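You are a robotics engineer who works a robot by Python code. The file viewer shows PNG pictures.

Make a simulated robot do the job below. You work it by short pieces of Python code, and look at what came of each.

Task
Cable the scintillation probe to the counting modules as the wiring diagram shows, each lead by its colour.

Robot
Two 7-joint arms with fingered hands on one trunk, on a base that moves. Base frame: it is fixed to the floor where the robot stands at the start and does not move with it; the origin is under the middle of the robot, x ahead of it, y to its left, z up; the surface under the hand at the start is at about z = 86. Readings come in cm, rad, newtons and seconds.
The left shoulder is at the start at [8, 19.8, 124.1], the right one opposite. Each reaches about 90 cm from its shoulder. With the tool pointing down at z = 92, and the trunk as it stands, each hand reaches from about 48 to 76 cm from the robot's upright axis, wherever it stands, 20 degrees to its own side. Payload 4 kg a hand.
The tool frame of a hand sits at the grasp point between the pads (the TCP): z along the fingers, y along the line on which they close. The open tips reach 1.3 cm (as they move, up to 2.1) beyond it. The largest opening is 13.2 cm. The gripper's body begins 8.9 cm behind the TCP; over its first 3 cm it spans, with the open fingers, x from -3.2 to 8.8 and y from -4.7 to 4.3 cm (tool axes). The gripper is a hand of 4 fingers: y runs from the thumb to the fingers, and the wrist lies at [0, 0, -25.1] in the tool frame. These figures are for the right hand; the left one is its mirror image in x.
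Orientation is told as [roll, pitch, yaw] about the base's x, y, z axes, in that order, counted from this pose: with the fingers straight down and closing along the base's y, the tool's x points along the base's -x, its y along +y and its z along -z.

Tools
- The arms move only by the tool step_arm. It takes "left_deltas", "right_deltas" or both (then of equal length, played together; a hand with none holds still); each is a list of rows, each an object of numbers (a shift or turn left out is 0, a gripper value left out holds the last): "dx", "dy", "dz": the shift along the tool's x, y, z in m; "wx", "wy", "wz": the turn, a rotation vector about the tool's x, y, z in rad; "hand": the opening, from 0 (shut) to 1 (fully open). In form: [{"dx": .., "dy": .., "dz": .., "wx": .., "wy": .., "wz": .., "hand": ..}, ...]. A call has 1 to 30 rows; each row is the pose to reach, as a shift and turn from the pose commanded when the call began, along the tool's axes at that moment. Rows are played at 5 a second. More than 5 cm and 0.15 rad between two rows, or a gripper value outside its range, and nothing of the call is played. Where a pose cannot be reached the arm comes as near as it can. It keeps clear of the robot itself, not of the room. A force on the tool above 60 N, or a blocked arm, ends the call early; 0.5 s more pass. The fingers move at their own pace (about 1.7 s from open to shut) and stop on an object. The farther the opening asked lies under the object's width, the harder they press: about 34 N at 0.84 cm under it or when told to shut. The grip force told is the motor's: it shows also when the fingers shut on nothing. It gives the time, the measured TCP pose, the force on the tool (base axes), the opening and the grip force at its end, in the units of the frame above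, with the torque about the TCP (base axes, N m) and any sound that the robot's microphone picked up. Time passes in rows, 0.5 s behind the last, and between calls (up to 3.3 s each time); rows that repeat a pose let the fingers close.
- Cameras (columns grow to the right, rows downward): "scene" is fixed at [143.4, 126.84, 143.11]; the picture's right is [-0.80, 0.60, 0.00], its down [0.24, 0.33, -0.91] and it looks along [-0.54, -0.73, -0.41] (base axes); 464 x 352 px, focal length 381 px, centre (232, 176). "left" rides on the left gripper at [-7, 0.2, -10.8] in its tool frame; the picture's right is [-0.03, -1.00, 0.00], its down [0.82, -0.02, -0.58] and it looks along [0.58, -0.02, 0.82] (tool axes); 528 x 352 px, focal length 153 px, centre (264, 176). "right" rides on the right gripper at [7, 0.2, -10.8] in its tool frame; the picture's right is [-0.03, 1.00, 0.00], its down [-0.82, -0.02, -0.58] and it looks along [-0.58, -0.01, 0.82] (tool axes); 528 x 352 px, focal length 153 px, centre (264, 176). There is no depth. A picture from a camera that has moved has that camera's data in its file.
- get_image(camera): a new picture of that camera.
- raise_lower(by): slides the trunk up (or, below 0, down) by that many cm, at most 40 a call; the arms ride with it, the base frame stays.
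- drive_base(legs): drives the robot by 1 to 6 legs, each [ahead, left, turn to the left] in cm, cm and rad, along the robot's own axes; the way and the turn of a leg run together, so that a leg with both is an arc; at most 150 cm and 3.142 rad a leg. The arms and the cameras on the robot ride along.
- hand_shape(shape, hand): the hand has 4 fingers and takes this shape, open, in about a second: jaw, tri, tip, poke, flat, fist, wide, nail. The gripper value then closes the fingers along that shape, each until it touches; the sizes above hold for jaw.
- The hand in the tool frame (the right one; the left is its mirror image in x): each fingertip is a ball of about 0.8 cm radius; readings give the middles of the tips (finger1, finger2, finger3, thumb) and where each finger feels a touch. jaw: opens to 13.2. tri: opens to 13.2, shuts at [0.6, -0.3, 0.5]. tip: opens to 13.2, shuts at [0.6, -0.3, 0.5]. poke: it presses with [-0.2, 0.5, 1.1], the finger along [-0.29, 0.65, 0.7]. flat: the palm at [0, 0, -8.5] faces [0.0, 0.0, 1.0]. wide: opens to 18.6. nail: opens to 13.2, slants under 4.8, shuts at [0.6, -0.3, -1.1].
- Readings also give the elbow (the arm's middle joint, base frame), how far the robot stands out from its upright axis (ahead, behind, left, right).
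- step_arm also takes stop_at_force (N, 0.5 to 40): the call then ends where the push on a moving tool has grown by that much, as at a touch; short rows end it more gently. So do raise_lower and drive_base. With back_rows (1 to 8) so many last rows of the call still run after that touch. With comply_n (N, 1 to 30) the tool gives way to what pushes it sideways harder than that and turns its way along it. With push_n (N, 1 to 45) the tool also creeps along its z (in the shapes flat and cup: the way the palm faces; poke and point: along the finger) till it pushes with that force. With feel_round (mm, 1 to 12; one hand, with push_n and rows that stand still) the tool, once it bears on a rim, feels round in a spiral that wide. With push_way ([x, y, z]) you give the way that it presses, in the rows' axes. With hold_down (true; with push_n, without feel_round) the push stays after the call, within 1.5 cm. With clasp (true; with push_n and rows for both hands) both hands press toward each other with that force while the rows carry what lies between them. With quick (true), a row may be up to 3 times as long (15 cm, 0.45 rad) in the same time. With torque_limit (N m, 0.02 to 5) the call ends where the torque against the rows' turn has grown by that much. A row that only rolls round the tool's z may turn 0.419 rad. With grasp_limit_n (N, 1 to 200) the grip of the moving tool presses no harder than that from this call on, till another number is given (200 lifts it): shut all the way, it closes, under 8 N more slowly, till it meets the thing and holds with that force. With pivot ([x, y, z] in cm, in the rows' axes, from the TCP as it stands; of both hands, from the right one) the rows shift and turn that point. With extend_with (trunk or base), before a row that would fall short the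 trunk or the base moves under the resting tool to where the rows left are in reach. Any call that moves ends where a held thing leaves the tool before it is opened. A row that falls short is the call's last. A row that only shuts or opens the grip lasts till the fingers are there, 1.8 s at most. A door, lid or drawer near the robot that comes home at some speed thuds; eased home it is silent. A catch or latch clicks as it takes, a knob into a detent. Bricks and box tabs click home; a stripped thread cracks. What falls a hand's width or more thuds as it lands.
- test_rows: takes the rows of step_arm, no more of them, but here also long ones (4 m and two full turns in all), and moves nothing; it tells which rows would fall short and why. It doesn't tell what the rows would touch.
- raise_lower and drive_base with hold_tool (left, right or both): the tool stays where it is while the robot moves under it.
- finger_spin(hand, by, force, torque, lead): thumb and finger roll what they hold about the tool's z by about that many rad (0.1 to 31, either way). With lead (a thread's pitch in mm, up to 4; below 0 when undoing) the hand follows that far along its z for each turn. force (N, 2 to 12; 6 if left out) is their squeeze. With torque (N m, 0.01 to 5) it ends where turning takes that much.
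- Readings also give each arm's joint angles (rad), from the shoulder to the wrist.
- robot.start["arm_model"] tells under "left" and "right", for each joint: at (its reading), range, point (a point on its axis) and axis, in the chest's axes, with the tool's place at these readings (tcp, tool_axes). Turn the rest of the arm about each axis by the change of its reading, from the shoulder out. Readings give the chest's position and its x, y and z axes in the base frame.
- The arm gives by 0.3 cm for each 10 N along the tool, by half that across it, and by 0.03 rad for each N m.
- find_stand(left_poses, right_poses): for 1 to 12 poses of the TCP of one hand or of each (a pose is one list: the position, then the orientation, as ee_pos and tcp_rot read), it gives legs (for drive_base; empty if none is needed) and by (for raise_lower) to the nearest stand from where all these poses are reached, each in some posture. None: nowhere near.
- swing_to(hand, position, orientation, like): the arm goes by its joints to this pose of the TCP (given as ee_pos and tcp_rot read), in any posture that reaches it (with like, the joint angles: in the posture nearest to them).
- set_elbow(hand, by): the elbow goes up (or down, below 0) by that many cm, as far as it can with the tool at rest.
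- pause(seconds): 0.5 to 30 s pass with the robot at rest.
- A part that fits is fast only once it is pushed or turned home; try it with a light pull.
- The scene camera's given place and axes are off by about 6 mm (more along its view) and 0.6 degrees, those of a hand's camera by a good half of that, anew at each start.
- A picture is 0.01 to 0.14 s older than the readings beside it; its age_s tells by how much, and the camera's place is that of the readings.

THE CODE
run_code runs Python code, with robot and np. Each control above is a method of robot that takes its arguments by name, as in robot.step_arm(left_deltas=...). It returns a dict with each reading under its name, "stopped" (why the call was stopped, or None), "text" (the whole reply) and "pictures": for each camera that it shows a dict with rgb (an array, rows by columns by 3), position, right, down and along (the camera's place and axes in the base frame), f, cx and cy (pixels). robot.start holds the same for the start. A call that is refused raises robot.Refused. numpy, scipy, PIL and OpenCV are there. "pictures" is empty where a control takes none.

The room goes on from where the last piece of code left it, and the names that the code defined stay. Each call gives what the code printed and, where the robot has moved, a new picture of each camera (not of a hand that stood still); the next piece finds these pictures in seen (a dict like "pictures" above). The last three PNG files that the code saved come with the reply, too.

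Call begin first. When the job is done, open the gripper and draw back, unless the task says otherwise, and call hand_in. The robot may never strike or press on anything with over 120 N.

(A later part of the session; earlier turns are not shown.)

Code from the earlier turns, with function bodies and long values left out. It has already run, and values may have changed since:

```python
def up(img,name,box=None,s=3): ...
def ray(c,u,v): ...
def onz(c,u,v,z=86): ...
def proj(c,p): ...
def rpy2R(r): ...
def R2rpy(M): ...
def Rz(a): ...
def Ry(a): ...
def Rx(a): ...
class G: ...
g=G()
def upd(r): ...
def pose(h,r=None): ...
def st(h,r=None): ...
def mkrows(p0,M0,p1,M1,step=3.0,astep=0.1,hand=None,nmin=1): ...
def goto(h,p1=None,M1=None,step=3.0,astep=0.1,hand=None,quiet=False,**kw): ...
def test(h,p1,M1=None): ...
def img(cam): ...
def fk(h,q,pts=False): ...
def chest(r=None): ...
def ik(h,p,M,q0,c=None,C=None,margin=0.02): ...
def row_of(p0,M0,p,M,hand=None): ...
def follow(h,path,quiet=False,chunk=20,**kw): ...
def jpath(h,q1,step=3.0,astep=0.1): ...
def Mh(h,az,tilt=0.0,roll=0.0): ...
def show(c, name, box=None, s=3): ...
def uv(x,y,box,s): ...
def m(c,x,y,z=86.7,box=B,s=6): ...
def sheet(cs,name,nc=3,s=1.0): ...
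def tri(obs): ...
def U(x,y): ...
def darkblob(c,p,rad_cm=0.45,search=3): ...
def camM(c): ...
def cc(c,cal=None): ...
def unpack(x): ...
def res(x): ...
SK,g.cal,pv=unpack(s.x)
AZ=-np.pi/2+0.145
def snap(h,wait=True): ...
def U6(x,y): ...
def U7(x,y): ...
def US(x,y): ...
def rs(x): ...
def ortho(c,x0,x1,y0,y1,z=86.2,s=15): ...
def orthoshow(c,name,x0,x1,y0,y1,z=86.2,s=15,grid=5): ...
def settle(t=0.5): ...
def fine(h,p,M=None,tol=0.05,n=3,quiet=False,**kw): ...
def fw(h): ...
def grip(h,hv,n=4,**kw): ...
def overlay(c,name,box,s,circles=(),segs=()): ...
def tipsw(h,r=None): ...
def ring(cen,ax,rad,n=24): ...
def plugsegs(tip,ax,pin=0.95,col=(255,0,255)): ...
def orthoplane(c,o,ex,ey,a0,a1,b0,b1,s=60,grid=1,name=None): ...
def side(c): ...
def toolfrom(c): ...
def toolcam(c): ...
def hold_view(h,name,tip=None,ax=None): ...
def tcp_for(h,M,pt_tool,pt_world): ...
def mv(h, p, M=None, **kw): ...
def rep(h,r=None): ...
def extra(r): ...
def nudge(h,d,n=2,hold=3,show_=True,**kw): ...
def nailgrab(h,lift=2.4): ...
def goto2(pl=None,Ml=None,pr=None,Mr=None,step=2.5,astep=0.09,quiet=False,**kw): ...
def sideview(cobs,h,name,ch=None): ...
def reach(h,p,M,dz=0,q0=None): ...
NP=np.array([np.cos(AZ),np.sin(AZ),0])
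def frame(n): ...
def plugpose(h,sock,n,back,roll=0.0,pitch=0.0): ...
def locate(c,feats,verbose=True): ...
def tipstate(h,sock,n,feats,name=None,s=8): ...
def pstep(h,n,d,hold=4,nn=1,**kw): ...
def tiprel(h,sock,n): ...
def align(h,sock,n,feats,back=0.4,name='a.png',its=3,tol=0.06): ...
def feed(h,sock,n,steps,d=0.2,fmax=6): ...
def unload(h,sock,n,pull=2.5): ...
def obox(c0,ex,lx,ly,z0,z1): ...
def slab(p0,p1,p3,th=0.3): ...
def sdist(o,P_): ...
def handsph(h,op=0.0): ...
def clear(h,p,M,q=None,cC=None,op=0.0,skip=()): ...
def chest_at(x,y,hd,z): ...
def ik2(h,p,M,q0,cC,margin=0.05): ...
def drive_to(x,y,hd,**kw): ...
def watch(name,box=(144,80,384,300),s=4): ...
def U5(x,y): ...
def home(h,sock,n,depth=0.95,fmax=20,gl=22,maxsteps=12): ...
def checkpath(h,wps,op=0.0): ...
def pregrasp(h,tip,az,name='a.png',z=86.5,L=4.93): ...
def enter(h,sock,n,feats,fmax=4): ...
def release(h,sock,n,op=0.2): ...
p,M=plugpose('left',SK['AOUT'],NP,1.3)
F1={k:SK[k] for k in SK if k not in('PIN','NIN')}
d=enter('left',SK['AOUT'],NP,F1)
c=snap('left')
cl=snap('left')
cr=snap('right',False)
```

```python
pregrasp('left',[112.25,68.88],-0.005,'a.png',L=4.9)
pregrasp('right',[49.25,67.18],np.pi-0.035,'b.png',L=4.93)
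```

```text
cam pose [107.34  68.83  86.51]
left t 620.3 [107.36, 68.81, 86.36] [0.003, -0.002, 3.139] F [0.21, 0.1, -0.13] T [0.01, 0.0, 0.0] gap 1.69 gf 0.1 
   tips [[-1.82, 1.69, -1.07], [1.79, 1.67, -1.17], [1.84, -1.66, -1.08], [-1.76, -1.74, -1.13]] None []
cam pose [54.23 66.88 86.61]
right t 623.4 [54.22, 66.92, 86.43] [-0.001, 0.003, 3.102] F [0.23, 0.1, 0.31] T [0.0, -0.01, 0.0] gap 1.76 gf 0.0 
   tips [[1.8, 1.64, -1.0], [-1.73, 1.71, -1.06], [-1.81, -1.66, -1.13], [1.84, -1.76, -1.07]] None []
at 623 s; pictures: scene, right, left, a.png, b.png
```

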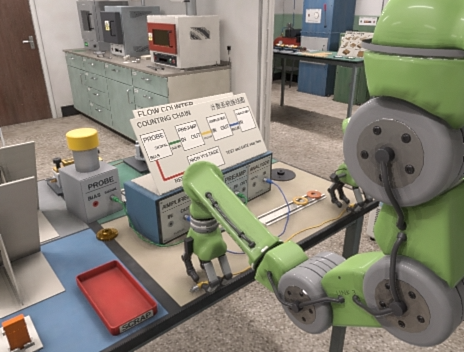

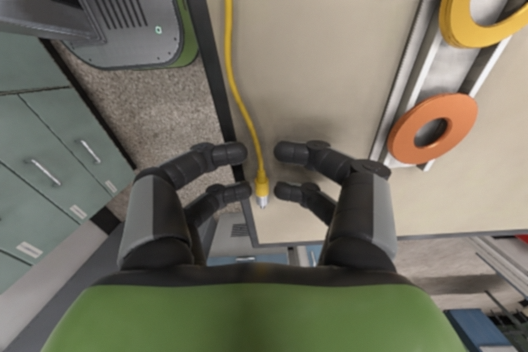

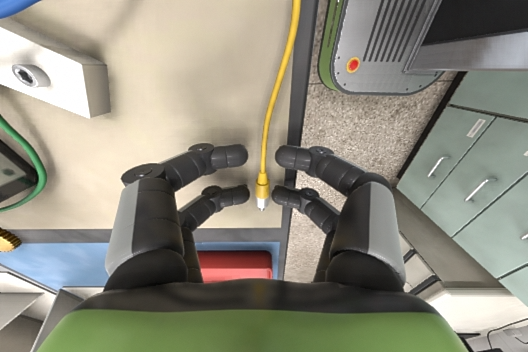

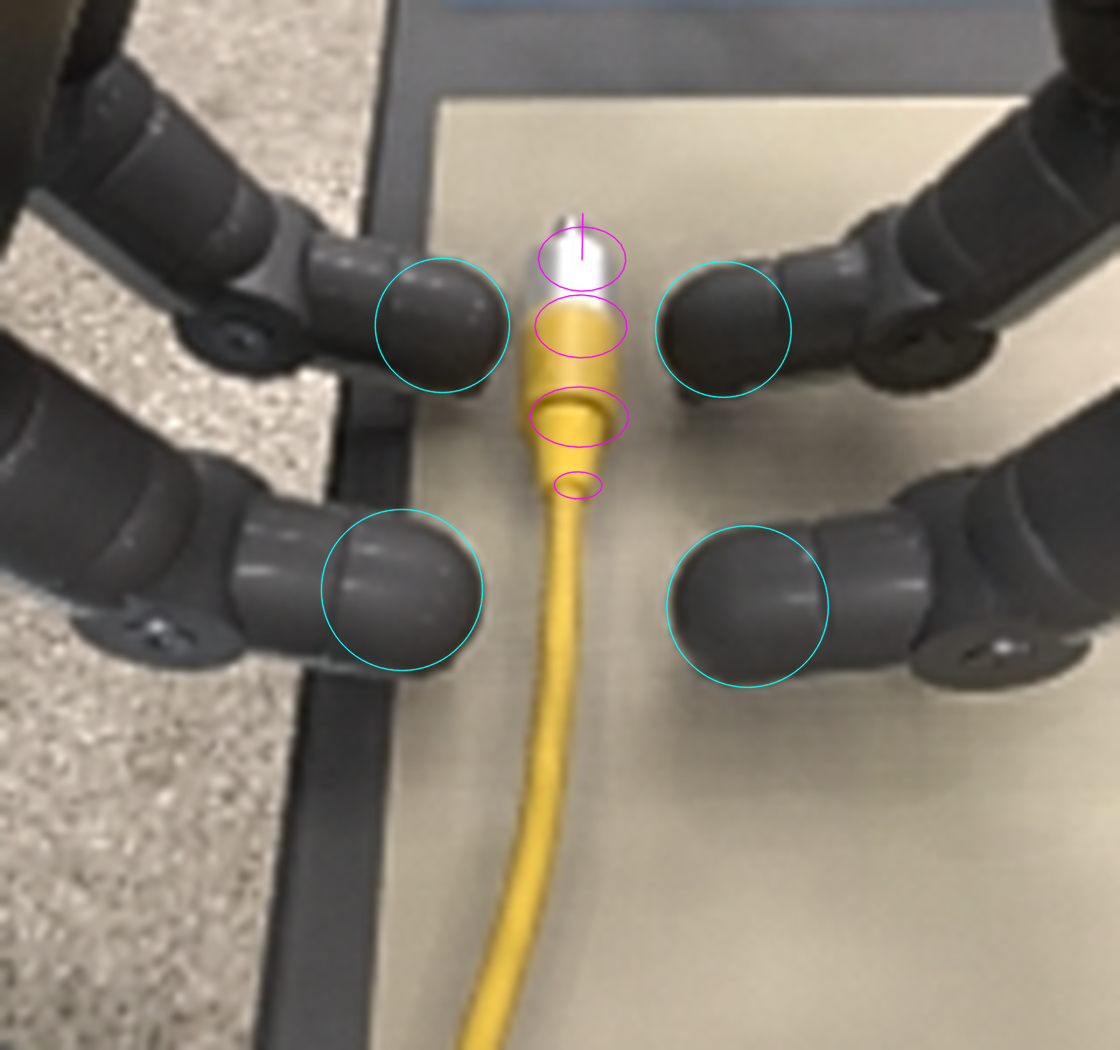

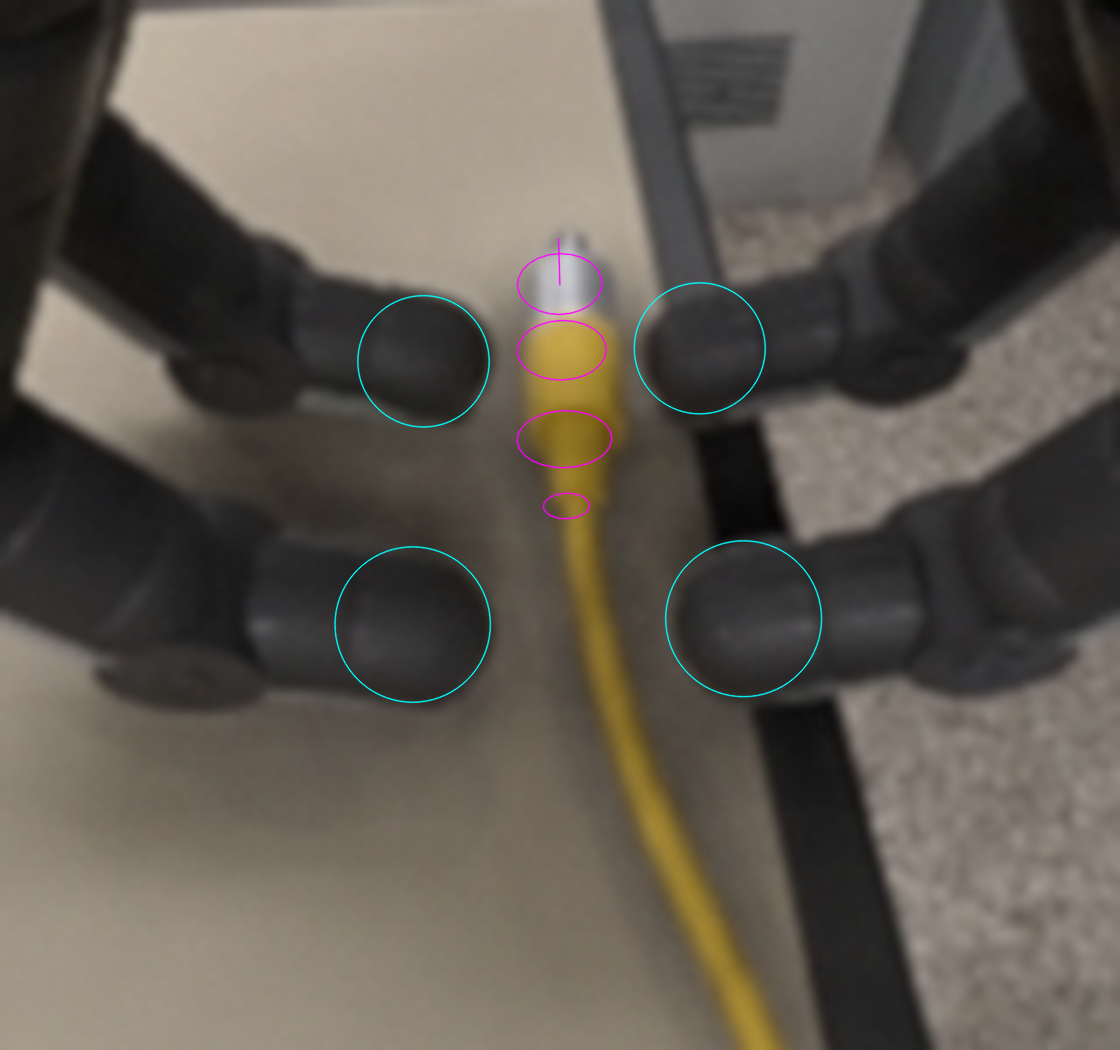

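```python
nudge('right',[0,0.08,-0.5],hold=2)
nailgrab('right',lift=1.5)
nudge('left',[-0.12,0.12,-0.45],hold=2)
c=hold_view('left','c.png',[4.9,0,-0.6])
nailgrab('left',lift=3.0)
r=upd(robot.step_arm(right_deltas=[{'hand':0.0}]*4,left_deltas=[{'hand':0.0}]*4,grasp_limit_n=15)); rep('right'); rep('left')
c=hold_view('right','a.png',[-4.95,0,-0.75]); c=hold_view('left','b.png',[4.95,0,-0.75])
```

```text
right [54.12, 66.99, 85.97] F [-0.23, -0.08, -0.05] T [0.01, 0.0, -0.01] gap 1.76 None []
right t 626.0 [54.08, 67.03, 85.68] [-0.002, 0.003, 3.102] F [-0.44, 0.46, 2.55] T [0.02, -0.01, 0.04] gap 1.77 gf 0.1 
   tips [[1.75, 1.71, -1.13], [-1.73, 1.71, -1.06], [-1.81, -1.66, -1.13], [1.84, -1.76, -1.07]] [[1.73, 1.77, -0.39], [-1.92, 1.57, -0.26], [-1.78, -1.65, -0.26], [1.79, -1.64, -0.34]] []
right t 627.5 [54.07, 66.99, 85.7] [0.0, 0.004, 3.101] F [-0.04, 0.22, 3.72] T [-0.03, -0.01, 0.0] gap 0.26 gf 4.8 
   tips [[1.79, 0.72, -0.92], [-1.81, 1.12, -1.22], [-1.87, -1.18, -1.07], [1.84, -0.83, -0.97]] [[1.78, 0.7, -0.29], [-1.79, 0.65, -1.04], [-1.8, -0.62, -0.93], [1.95, -0.81, -0.27]] []
right [54.28, 66.94, 87.1] F [0.14, 0.0, -0.48] T [0.01, 0.01, 0.01] gap 0.17 [None, [-1.87, 0.6, -1.04], [-1.83, -0.57, -1.0], None] []
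right t 630.1 [54.28, 66.94, 87.1] [0.0, 0.002, 3.101] F [0.14, 0.21, -0.45] T [0.01, 0.0, 0.04] gap 0.15 gf 10.0 
   tips [[1.76, 0.59, -0.95], [-1.79, 1.11, -1.26], [-1.76, -1.1, -1.05], [1.84, -0.83, -0.97]] [None, [-1.94, 0.54, -1.03], [-1.78, -0.65, -0.95], None] []
left [107.21, 68.9, 86.1] F [-0.22, 0.15, 0.38] T [-0.02, 0.02, 0.01] gap 1.69 None []
left t 633.7 [107.23, 68.76, 85.7] [0.005, -0.002, 3.139] F [-0.17, 0.84, 2.61] T [0.05, 0.05, -0.03] gap 1.81 gf 0.1 
   tips [[-1.82, 1.69, -1.07], [1.79, 1.67, -1.17], [1.84, -1.66, -1.08], [-1.76, -1.74, -1.13]] [None, None, [1.78, -1.72, -0.29], [-1.97, -1.43, -0.25]] []
left t 635.3 [107.2, 68.74, 85.72] [0.005, -0.004, 3.139] F [0.06, 0.6, 3.78] T [-0.04, -0.02, -0.01] gap 0.31 gf 4.5 
   tips [[-1.86, 0.62, -1.13], [1.75, 1.23, -1.21], [1.75, -1.13, -1.33], [-1.86, -0.74, -1.12]] [[-1.79, 0.58, -0.26], [1.78, 0.6, -0.98], [1.88, -0.64, -1.04], [-1.83, -0.8, -0.27]] []
left [107.27, 68.86, 88.64] F [-0.03, -0.1, 0.05] T [-0.03, -0.02, 0.01] gap 0.26 [None, [1.88, 0.66, -1.0], [1.81, -0.45, -0.96], None] []
left t 637.7 [107.26, 68.86, 88.64] [0.003, -0.002, 3.139] F [-0.08, -0.39, -0.3] T [-0.01, -0.03, 0.03] gap 0.14 gf 10.1 
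   tips [[-1.86, 0.62, -1.13], [1.8, 1.11, -1.1], [1.75, -1.13, -1.33], [-1.81, -0.8, -0.98]] [None, [1.84, 0.6, -1.01], [1.96, -0.54, -1.02], None] []
right t 638.8 [54.24, 66.97, 87.12] [0.0, 0.002, 3.101] F [0.05, -0.29, -0.12] T [0.0, -0.02, 0.03] gap 0.0 gf 14.8 
   tips [[1.76, 0.59, -0.95], [-1.79, 1.11, -1.26], [-1.76, -1.1, -1.05], [1.93, -0.76, -0.93]] [None, [-1.93, 0.65, -0.98], [-1.71, -0.63, -1.08], None] []
left t 638.8 [107.24, 68.85, 88.65] [0.003, -0.002, 3.139] F [-0.5, 0.3, -0.4] T [0.01, -0.04, 0.03] gap 0.03 gf 14.8 
   tips [[-1.72, 0.68, -1.01], [1.82, 1.15, -1.28], [1.75, -1.13, -1.33], [-1.81, -0.8, -0.98]] [None, [1.81, 0.58, -0.91], [1.91, -0.47, -0.83], None] []
at 639 s; pictures: scene, right, left, c.png, a.png, b.png
```

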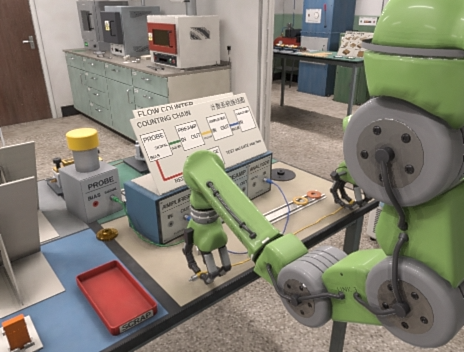

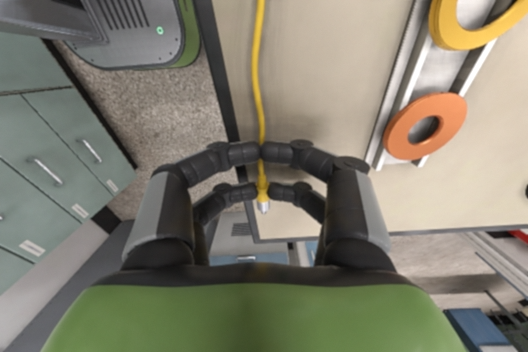

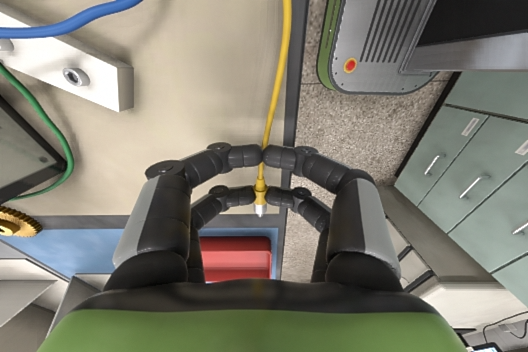

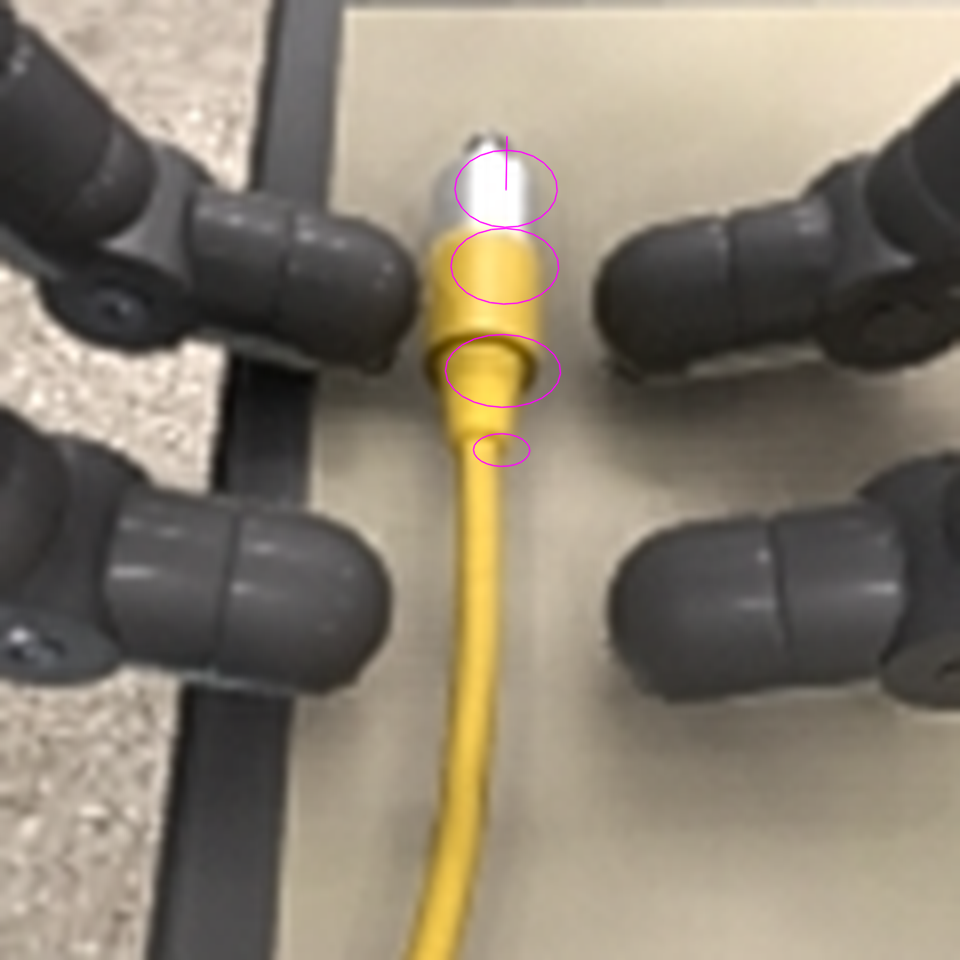

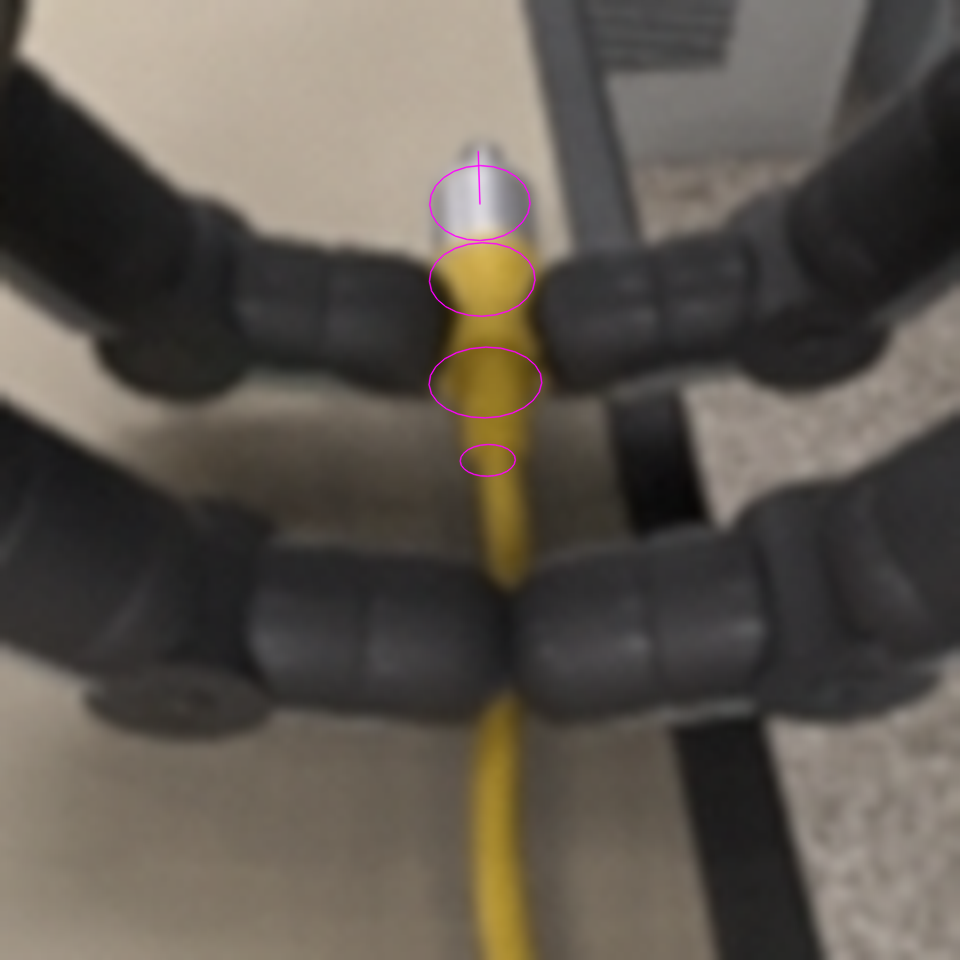

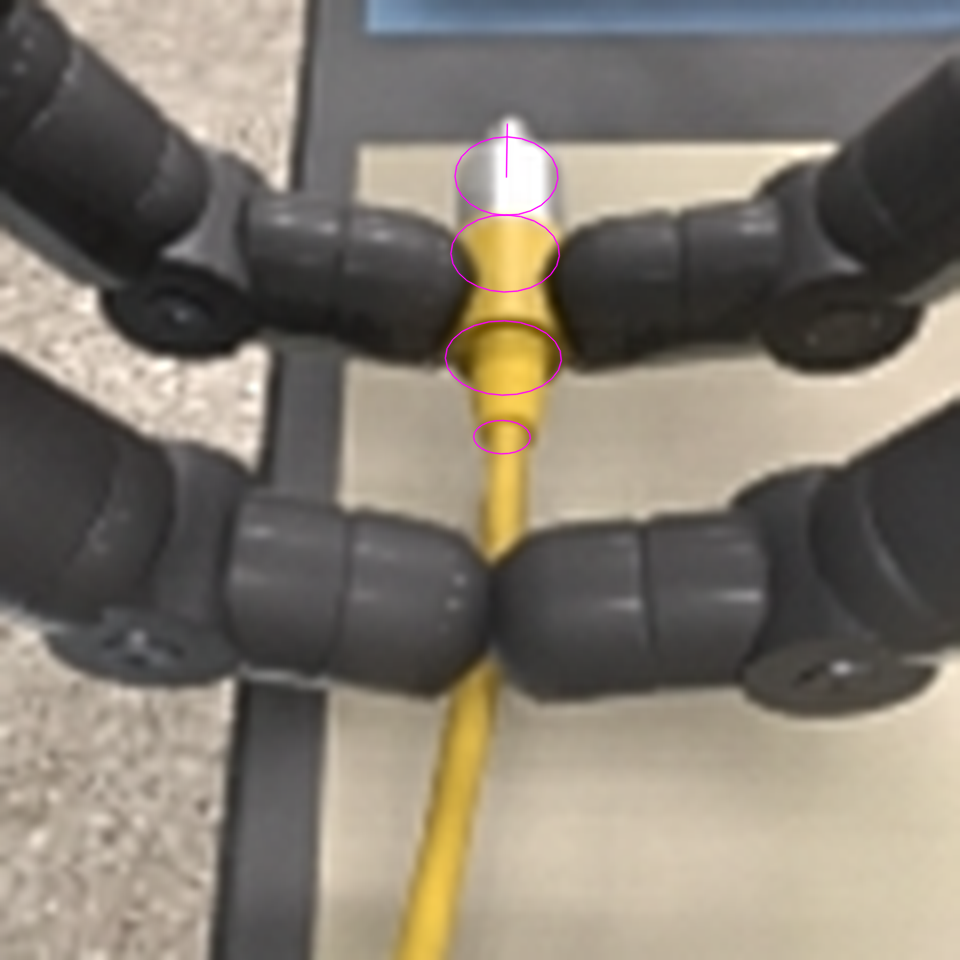

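```python
g.tip={'right':(np.array([-5.05,-0.03,-0.75]),np.array([-1,0.01,0.])),'left':(np.array([5.0,0.05,-0.75]),np.array([1,0,0.]))}
print(g.last['chest position'])
for dz in (0,3,6):
    print(dz,[reach('right',*plugpose('right',SK['POUT'],NP,b,0.35),dz,np.array([0,.6,.5,.5,2.2,2.2,.7])) for b in (3,-1)],[reach('left',*plugpose('left',SK['AIN'],NP,b,-0.25),dz,np.array([0,.6,.5,.5,2.4,2.2,.9])) for b in (3,-1)])
r=goto2([106,68,94],Mh('left',0,0.1),[55.5,66,94],Mh('right',np.pi+0.05,0.05),step=1.2)
```

```text
[86.21, 116.43, 130.63]
0 [(array([-0.03,  0.62,  0.49,  0.63,  2.71,  2.21,  0.75]), np.float64(0.0)), (array([-0.04,  0.95,  0.2 ,  0.44,  2.83,  1.99,  0.83]), np.float64(0.0))] [(array([0.08, 0.28, 0.77, 0.82, 2.53, 2.35, 0.83]), np.float64(0.0)), (array([0.09, 0.5 , 0.61, 0.68, 2.61, 2.22, 0.89]), np.float64(0.0))]
3 [(array([-0.03,  0.64,  0.41,  0.62,  2.77,  2.11,  0.79]), np.float64(0.0)), (array([-0.04,  1.12, -0.21,  0.63,  2.86,  1.93,  0.85]), np.float64(0.06))] [(array([0.08, 0.29, 0.69, 0.83, 2.59, 2.25, 0.89]), np.float64(0.0)), (array([0.09, 0.51, 0.54, 0.68, 2.67, 2.12, 0.94]), np.float64(0.0))]
6 [(array([-0.03,  0.67,  0.34,  0.58,  2.83,  1.99,  0.82]), np.float64(0.0)), (array([-0.04,  1.06, -0.21,  0.68,  2.86,  1.89,  0.87]), np.float64(1.2))] [(array([0.08, 0.3 , 0.62, 0.83, 2.66, 2.14, 0.93]), np.float64(0.0)), (array([0.09, 0.53, 0.47, 0.66, 2.73, 2.01, 0.98]), np.float64(0.0))]
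left [105.99, 68.01, 93.99] [0.001, 0.099, 3.138] err [-0.  0. -0.] F [-0.8, 0.4, -0.3] gf 14.9 q [-0.066, -0.279, 1.255, 1.026, 1.913, 2.667, 2.037]
right [55.63, 66.19, 93.7] [-0.003, -0.045, -3.09] err [ 0.1  0.2 -0.3] F [0.6, 0.3, -0.5] gf 14.4 q [0.232, -0.098, 1.079, 1.037, 1.96, 2.683, 1.707]
[]
at 641 s; pictures: scene, right, left
```

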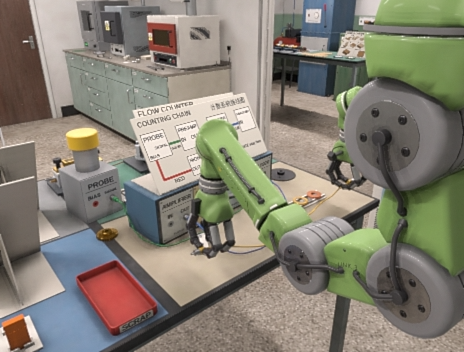

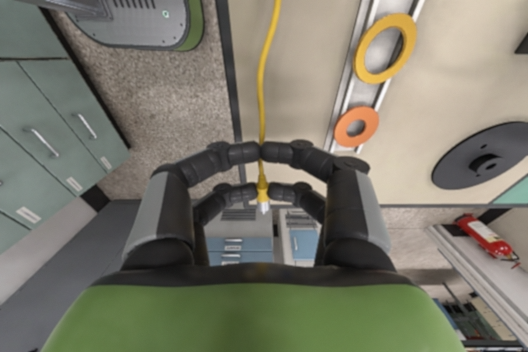

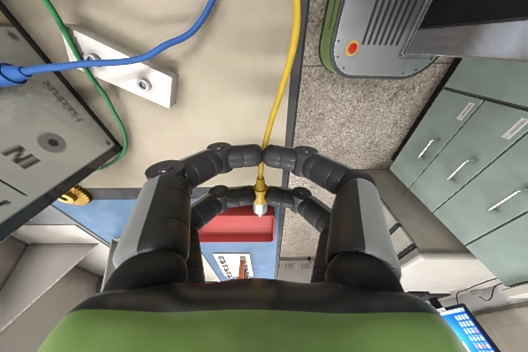

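```python
r=goto2([108,66,101],Mh('left',-0.2,0.25),[60,63,99],Mh('right',np.pi+0.5,0.1),step=1.5,quiet=True)
p,M=plugpose('right',SK['POUT'],NP,3.0,0.35)
r=goto2([114,62,108],Mh('left',-0.5,0.45),p+[0,2,6],M,step=1.5)
r=goto('right',p+[0,0,3],M,step=1.2,quiet=True)
r=upd(robot.raise_lower(by=-2.5)); print(r['chest position'],extra(r))
r=goto('right',p,M,step=1.0,quiet=True,stop_at_force=4)
p,M=plugpose('right',SK['POUT'],NP,1.3,0.35); settle(); goto('right',p,M,step=0.8,stop_at_force=4)
F1={k:SK[k] for k in SK if k not in('PIN','NIN','AOUT')}
e=tipstate('right',SK['POUT'],NP,F1,'a.png')
```

```text
left [113.91, 62.14, 107.84] [0.006, 0.449, 2.646] err [-0.1  0.1 -0.2] F [-0.9, -0.7, 0.0] gf 15.5 q [-0.042, -0.185, 1.567, 0.805, 1.717, 2.519, 1.482]
right [76.44, 55.01, 96.76] [0.35, -0.001, -1.432] err [-0.1  0.1 -0.1] F [0.2, 0.2, 0.3] gf 14.7 q [-0.023, 0.443, 0.803, 0.621, 2.587, 2.416, 0.648]
[]
[86.31, 116.25, 129.97] []
right t 651.2 p [76.77, 51.25, 90.8] rot [0.346, 0.003, -1.432] F [-0.2, -0.5, 0.2] T [-0.01, 0.02, -0.02] gap 0.0 gf 15.0 stop None
  err [-0.05  0.04 -0.05] 0.005 q [-0.03, 0.681, 0.543, 0.468, 2.751, 2.133, 0.775]
 feats [('POUT', [0.0, 0.2]), ('GATE', [0.0, -0.2])] corr [-0.055  0.021 -0.038 -0.001 -0.002 -0.001]
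 tip fwd/left/up: vision [-1.19  0.09  0.05] readings [-1.37 -0.02 -0.04] axis [1.    0.002 0.003]
at 652 s; pictures: scene, right, left, a.png
```

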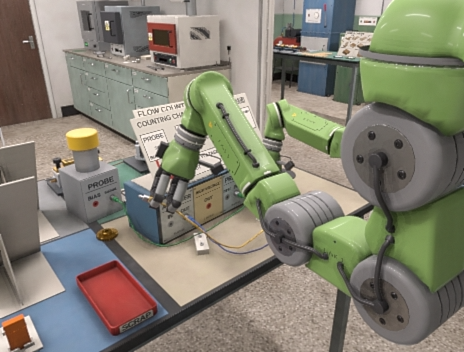

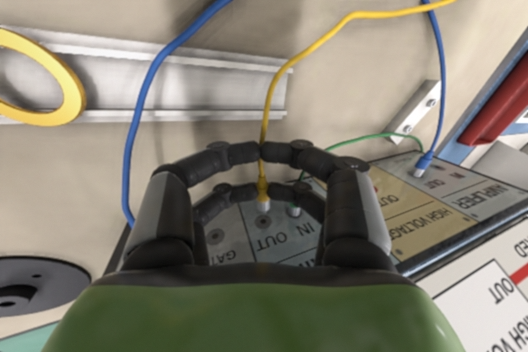

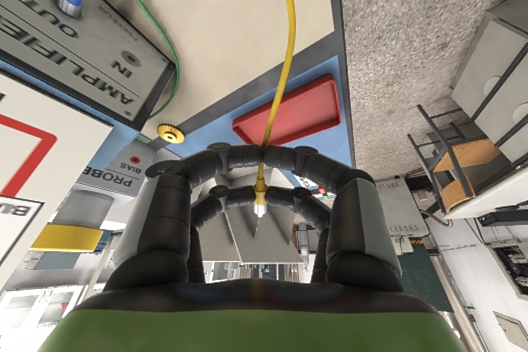

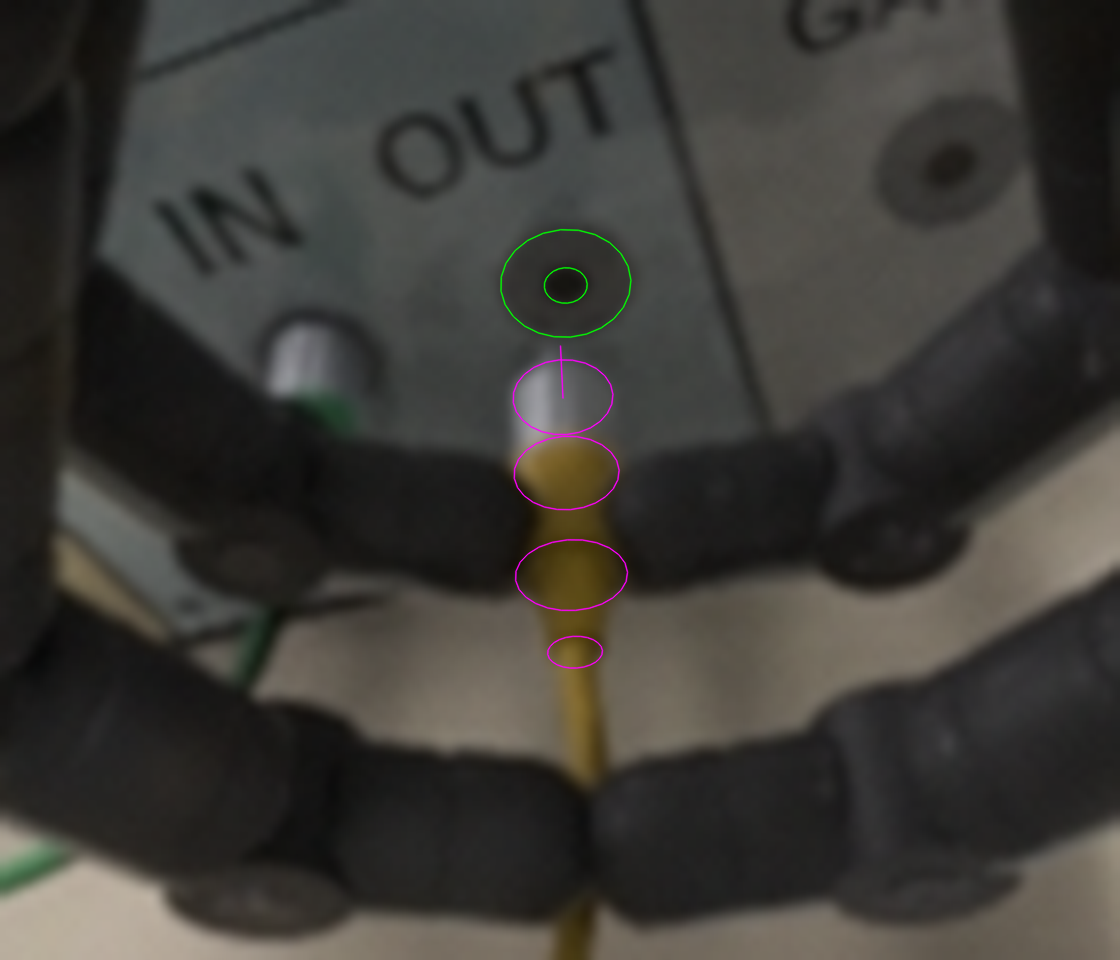

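```python
g.tip['right']=(np.array([-5.05,-0.01,-0.75]),np.array([-1,0.01,0.]))
d=enter('right',SK['POUT'],NP,F1)
if d>0.3:
    s_=home('right',SK['POUT'],NP); print('snap',s_)
    e=tipstate('right',SK['POUT'],NP,F1,'c.png'); rep('right')
```

```text
feats [('POUT', [-0.0, 0.1]), ('GATE', [0.1, -0.2])] corr [-0.05   0.02  -0.044 -0.001 -0.001 -0.001]
 tip fwd/left/up: vision [-1.18  0.11  0.06] readings [-1.36 -0.01 -0.02] axis [1.    0.002 0.003]
 feats [('AIN', [-0.3, -0.1]), ('HV', [2.3, 0.3]), ('POUT', [-0.2, -0.2]), ('GATE', [0.1, 0.0])] corr [-0.063  0.055 -0.115 -0.001  0.001 -0.001]
 tip fwd/left/up: vision [-0.36  0.05  0.  ] readings [-0.38  0.1  -0.03] axis [1.    0.004 0.002]
0 tip [-0.17 -0.05 -0.14] F [-0.2  0.1 -0.1] gf 15.1 []
1 tip [-0.04  0.01 -0.21] F [-0.4 -0.  -0. ] gf 14.7 []
2 tip [ 0.04 -0.05 -0.04] F [-1.8  0.6  0.1] gf 15.1 []
3 tip [ 0.3  -0.06 -0.17] F [-3.8  0.8  0.3] gf 14.6 []
4 tip [ 0.29 -0.04 -0.12] F [-6.3  0.7  0.8] gf 14.6 []
no features
 tip fwd/left/up: vision [ 0.53 -0.   -0.19] readings [ 0.29 -0.03 -0.12] axis [ 1.     0.003 -0.   ]
depth 0.3 0.53
grip 22.4 []
0 tip [ 0.48  0.04 -0.17] F [-8.5  0.6  0.5] gf 21.9 []
1 tip [ 0.53 -0.01 -0.15] F [-10.2   0.6   0.6] gf 22.1 []
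2 tip [ 0.8   0.06 -0.16] F [-9.1  0.4  0.4] gf 22.6 ['heard: snap']
3 tip [ 0.88 -0.05 -0.24] F [-9.   0.6  0.7] gf 22.0 []
4 tip [ 0.93 -0.07 -0.24] F [-13.1   0.7   1.1] gf 21.6 []
snap True
no features
 tip fwd/left/up: vision [ 1.    0.1  -0.15] readings [ 0.94 -0.07 -0.24] axis [ 1.     0.003 -0.003]
right t 666.7 [77.05, 48.99, 90.62] [0.348, 0.006, -1.435] F [-1.21, 13.72, 1.23] T [-0.15, -0.03, -0.07] gap 0.0 gf 22.0 
   tips [[1.83, 0.47, -1.06], [-1.81, 1.13, -1.17], [-1.79, -0.98, -1.28], [1.93, -0.76, -0.93]] [None, [-1.95, 0.61, -0.86], [-1.77, -0.54, -0.91], None] []
at 667 s; pictures: scene, right, a.png, b.png, c.png
```

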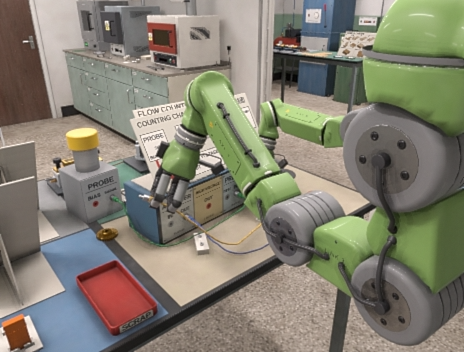

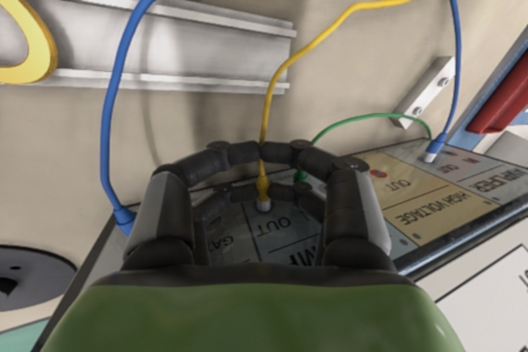

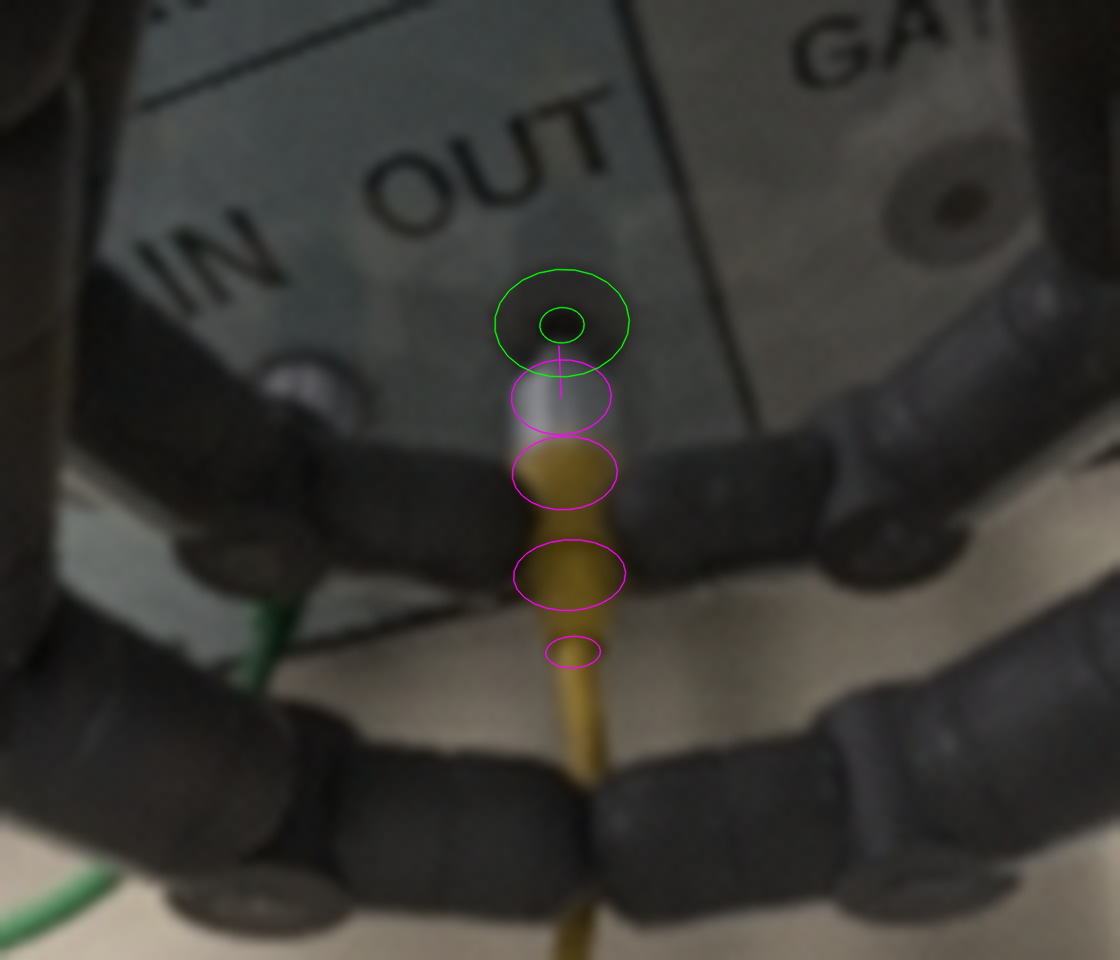

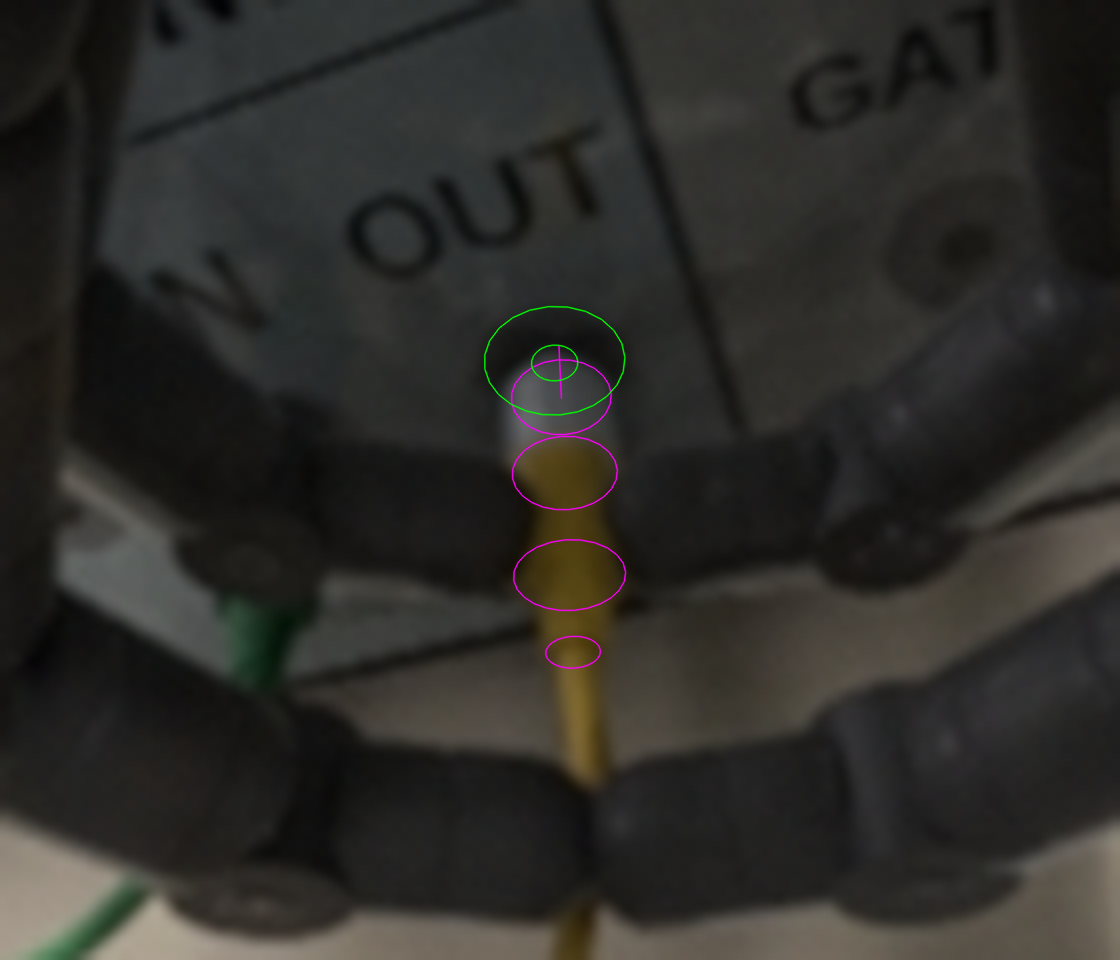

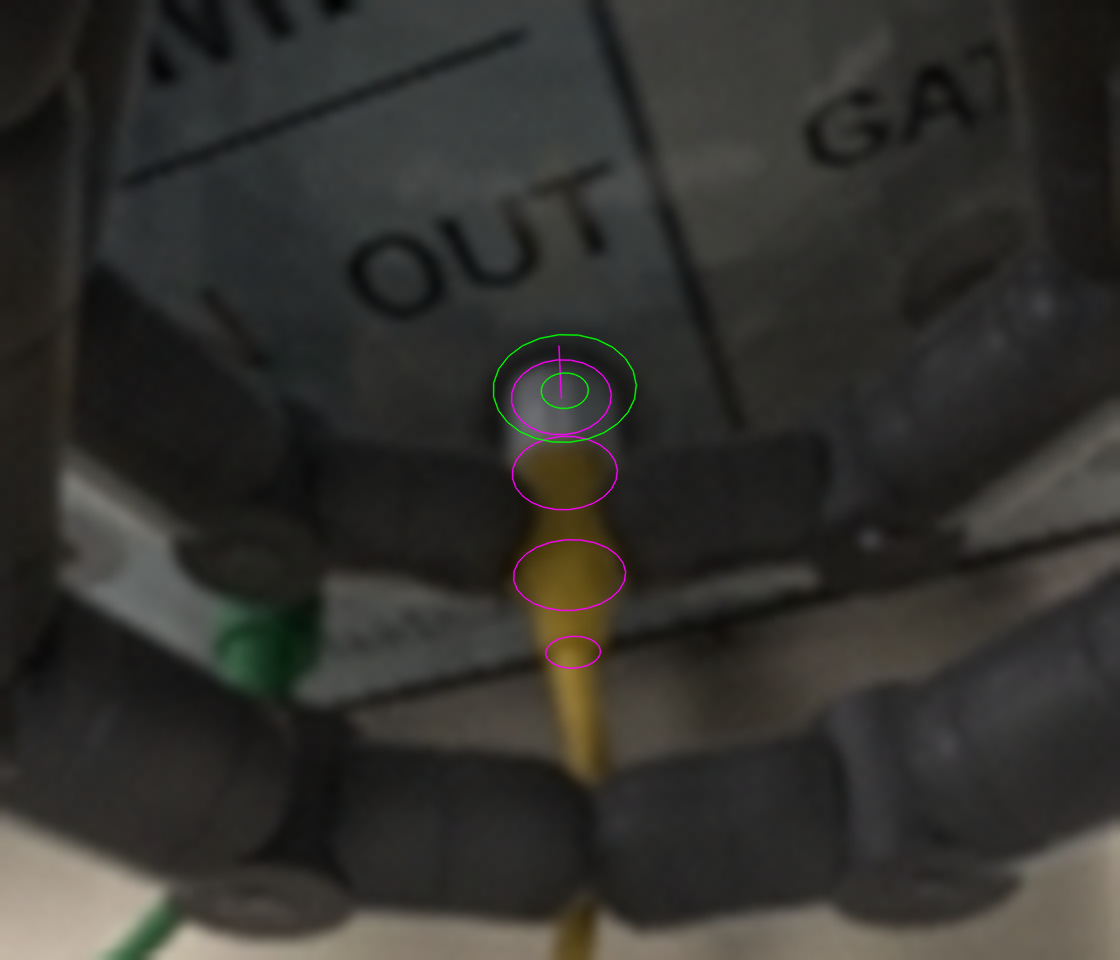

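```python
release('right',SK['POUT'],NP)
st()
```

```text
unload [ 0.94 -0.07 -0.25] [-13.7   0.6   1.2] []
 unload [ 0.92 -0.08 -0.25] [-7.6  0.1  2.2] []
 unload [ 0.88 -0.07 -0.21] [ 0.7  0.1 -0.9] []
 unload [ 0.82  0.03 -0.04] [ 2.9  0.3 -1. ] []
 rest [ 0.81  0.04 -0.05] [ 1.5 -0.6  0.1] []
right t 673.8 [77.09, 49.17, 90.79] [0.347, 0.005, -1.434] F [-0.29, -0.1, 0.0] T [0.05, 0.01, 0.02] gap 2.7 gf 0.0 
   tips [[1.8, 2.12, -1.18], [-1.87, 2.11, -1.1], [-1.82, -2.13, -1.11], [1.82, -2.14, -0.99]] None []
[]
Traceback (most recent call last):
  File "code88", line 2, in <module>
    st()
    ~~^^
TypeError: st() missing 1 required positional argument: 'h'
at 676 s; pictures: scene, right
```

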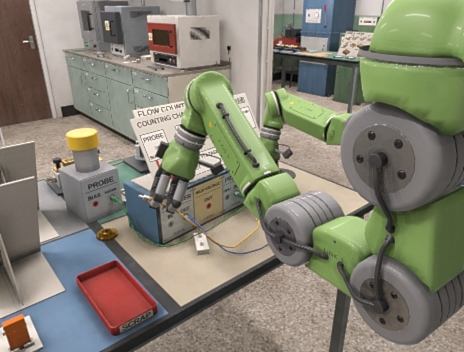

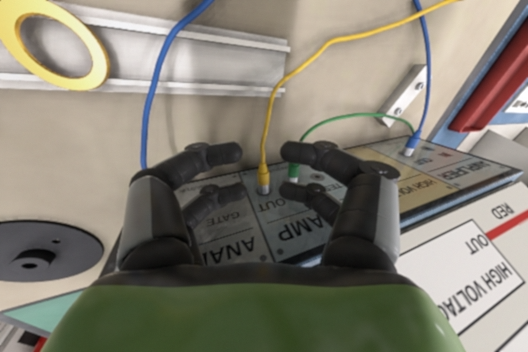

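```python
import inspect
st('right'); st('left')
print(pose('right'),pose('left'))
```

```text
right t 675.5 p [76.05, 49.44, 93.68] rot [0.349, 0.005, -1.434] F [-0.5, -1.2, -0.1] T [-0.03, 0.02, -0.02] gap 2.7 gf 0.1 stop None
left t 675.5 p [113.99, 62.11, 105.4] rot [0.006, 0.449, 2.646] F [0.1, 0.7, -0.7] T [0.01, -0.01, 0.01] gap 0.03 gf 15.0 stop None
(array([76.05, 49.44, 93.68]), array([[-0.13636837,  0.93116945,  0.33812293],
       [ 0.99064558,  0.12645521,  0.05128754],
       [ 0.00499998,  0.34195399, -0.93970339]])) (array([113.99,  62.11, 105.4 ]), array([[ 0.79249387, -0.47783556,  0.37898106],
       [-0.42841703, -0.87843267, -0.21169526],
       [ 0.43406487,  0.00540526, -0.9008654 ]]))
at 676 s; pictures: none, as the robot has not moved
```

```python
p,M=pose('right')
goto('right',p-M[:,2]*3+[0,2,0],M,step=1.5,stop_at_force=5)
goto('right',[66,57,101],M,step=2.5)
p3,M3=plugpose('left',SK['AIN'],NP,3.0,-0.25)
print(p3)
checkpath('left',[(p3+[0,2,8],M3),(p3,M3)])
c=snap('left',False); show(c,'a.png',None,2)
```

```text
right t 677.5 p [74.99, 51.34, 96.33] rot [0.347, 0.005, -1.434] F [0.5, 0.5, 0.7] T [-0.03, 0.02, 0.0] gap 2.7 gf 0.0 stop None
  err [-0.05  0.05 -0.17] 0.002 q [0.003, 0.672, 0.689, 0.438, 2.642, 2.318, 0.667]
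right t 679.0 p [65.93, 56.92, 100.95] rot [0.349, 0.005, -1.434] F [0.3, -0.5, -0.6] T [0.0, -0.01, -0.02] gap 2.7 gf 0.0 stop None
  err [-0.07 -0.08 -0.05] 0.0 q [0.173, 0.393, 1.157, 0.353, 2.412, 2.632, 0.305]
[103.8574592   56.83438949  90.78881145]
  wp [103.9  58.8  98.8] ikerr 0.0 clear (7.2, 'crate', 'dip') q [0.08 0.14 1.23 0.6  2.39 2.55 0.71]
  wp [103.9  56.8  90.8] ikerr 0.0 clear (2.0, 'block', 'dip') q [0.08 0.22 0.95 0.66 2.59 2.26 0.88]
at 679 s; pictures: scene, right, a.png
```

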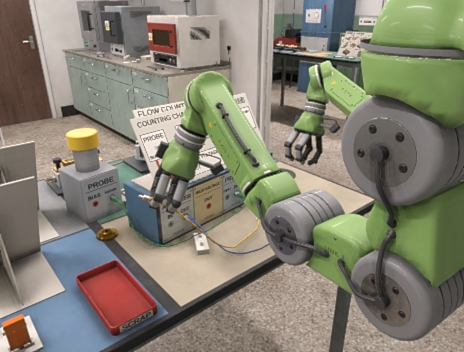

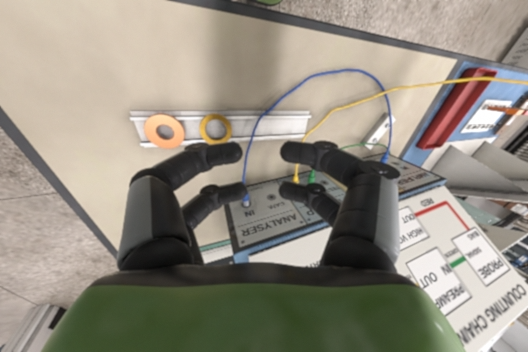

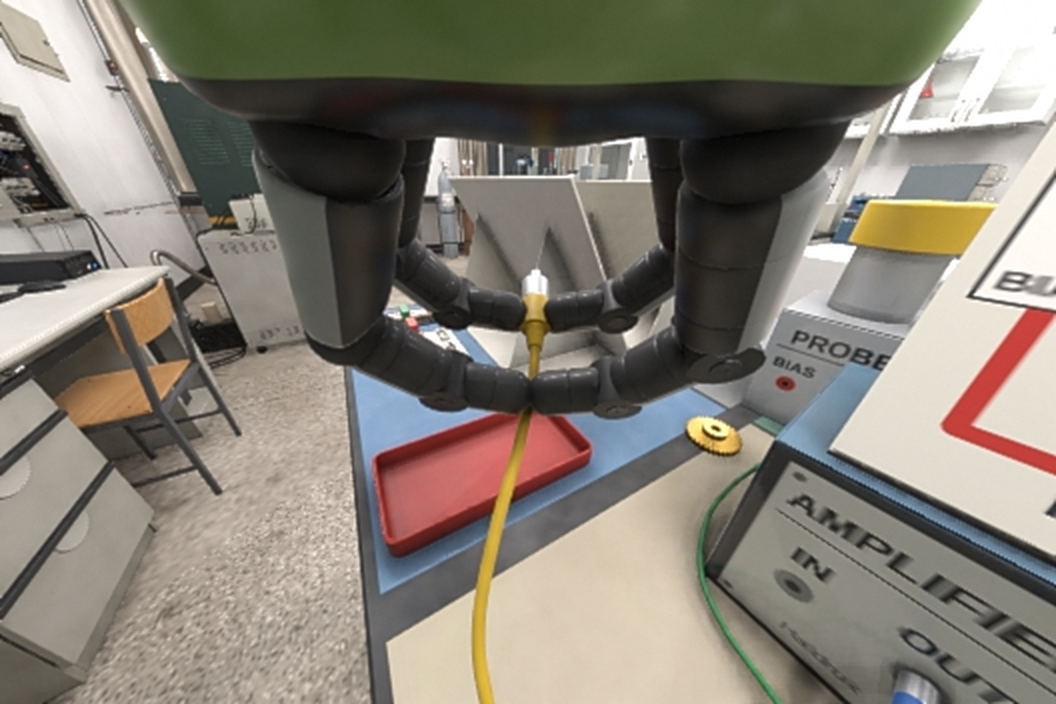

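```python
goto('left',p3+[0,3,9],M3,step=2)
goto('left',p3+[0,0,2],M3,step=1.5,stop_at_force=5)
goto('left',p3,M3,step=1.0,stop_at_force=5)
FE={k:v for k,v in SK.items() if k in ('AIN','HV','TEST','GATE')}
tipstate('left',SK['AIN'],NP,FE,'a.png')
c=snap('left',False); show(c,'b.png',None,2)
```

```text
left t 681.9 p [103.74, 59.72, 99.92] rot [0.25, -0.004, 1.717] F [-0.2, -0.1, -0.5] T [0.01, -0.01, -0.02] gap 0.03 gf 14.9 stop None
  err [-0.12 -0.11  0.13] 0.004 q [0.079, 0.091, 1.314, 0.606, 2.335, 2.616, 0.67]
left t 685.4 p [104.06, 56.98, 92.5] rot [0.254, 0.002, 1.718] F [0.2, -0.4, -0.7] T [-0.01, -0.01, 0.0] gap 0.03 gf 14.6 stop None
  err [ 0.2   0.15 -0.29] 0.005 q [0.08, 0.206, 0.986, 0.674, 2.548, 2.323, 0.85]
left t 686.5 p [103.82, 56.73, 90.73] rot [0.254, 0.004, 1.718] F [0.0, -0.7, -0.8] T [0.02, 0.02, 0.0] gap 0.03 gf 14.7 stop None
  err [-0.04 -0.1  -0.06] 0.006 q [0.075, 0.218, 0.932, 0.686, 2.583, 2.265, 0.883]
 feats [('AIN', [-0.0, -0.1]), ('TEST', [0.0, 0.1])] corr [-0.009  0.012 -0.029 -0.    -0.     0.002]
 tip fwd/left/up: vision [-2.79 -0.13  0.17] readings [-2.93 -0.05 -0.03] axis [ 1.    -0.001  0.004]
at 687 s; pictures: scene, left, a.png, b.png
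```

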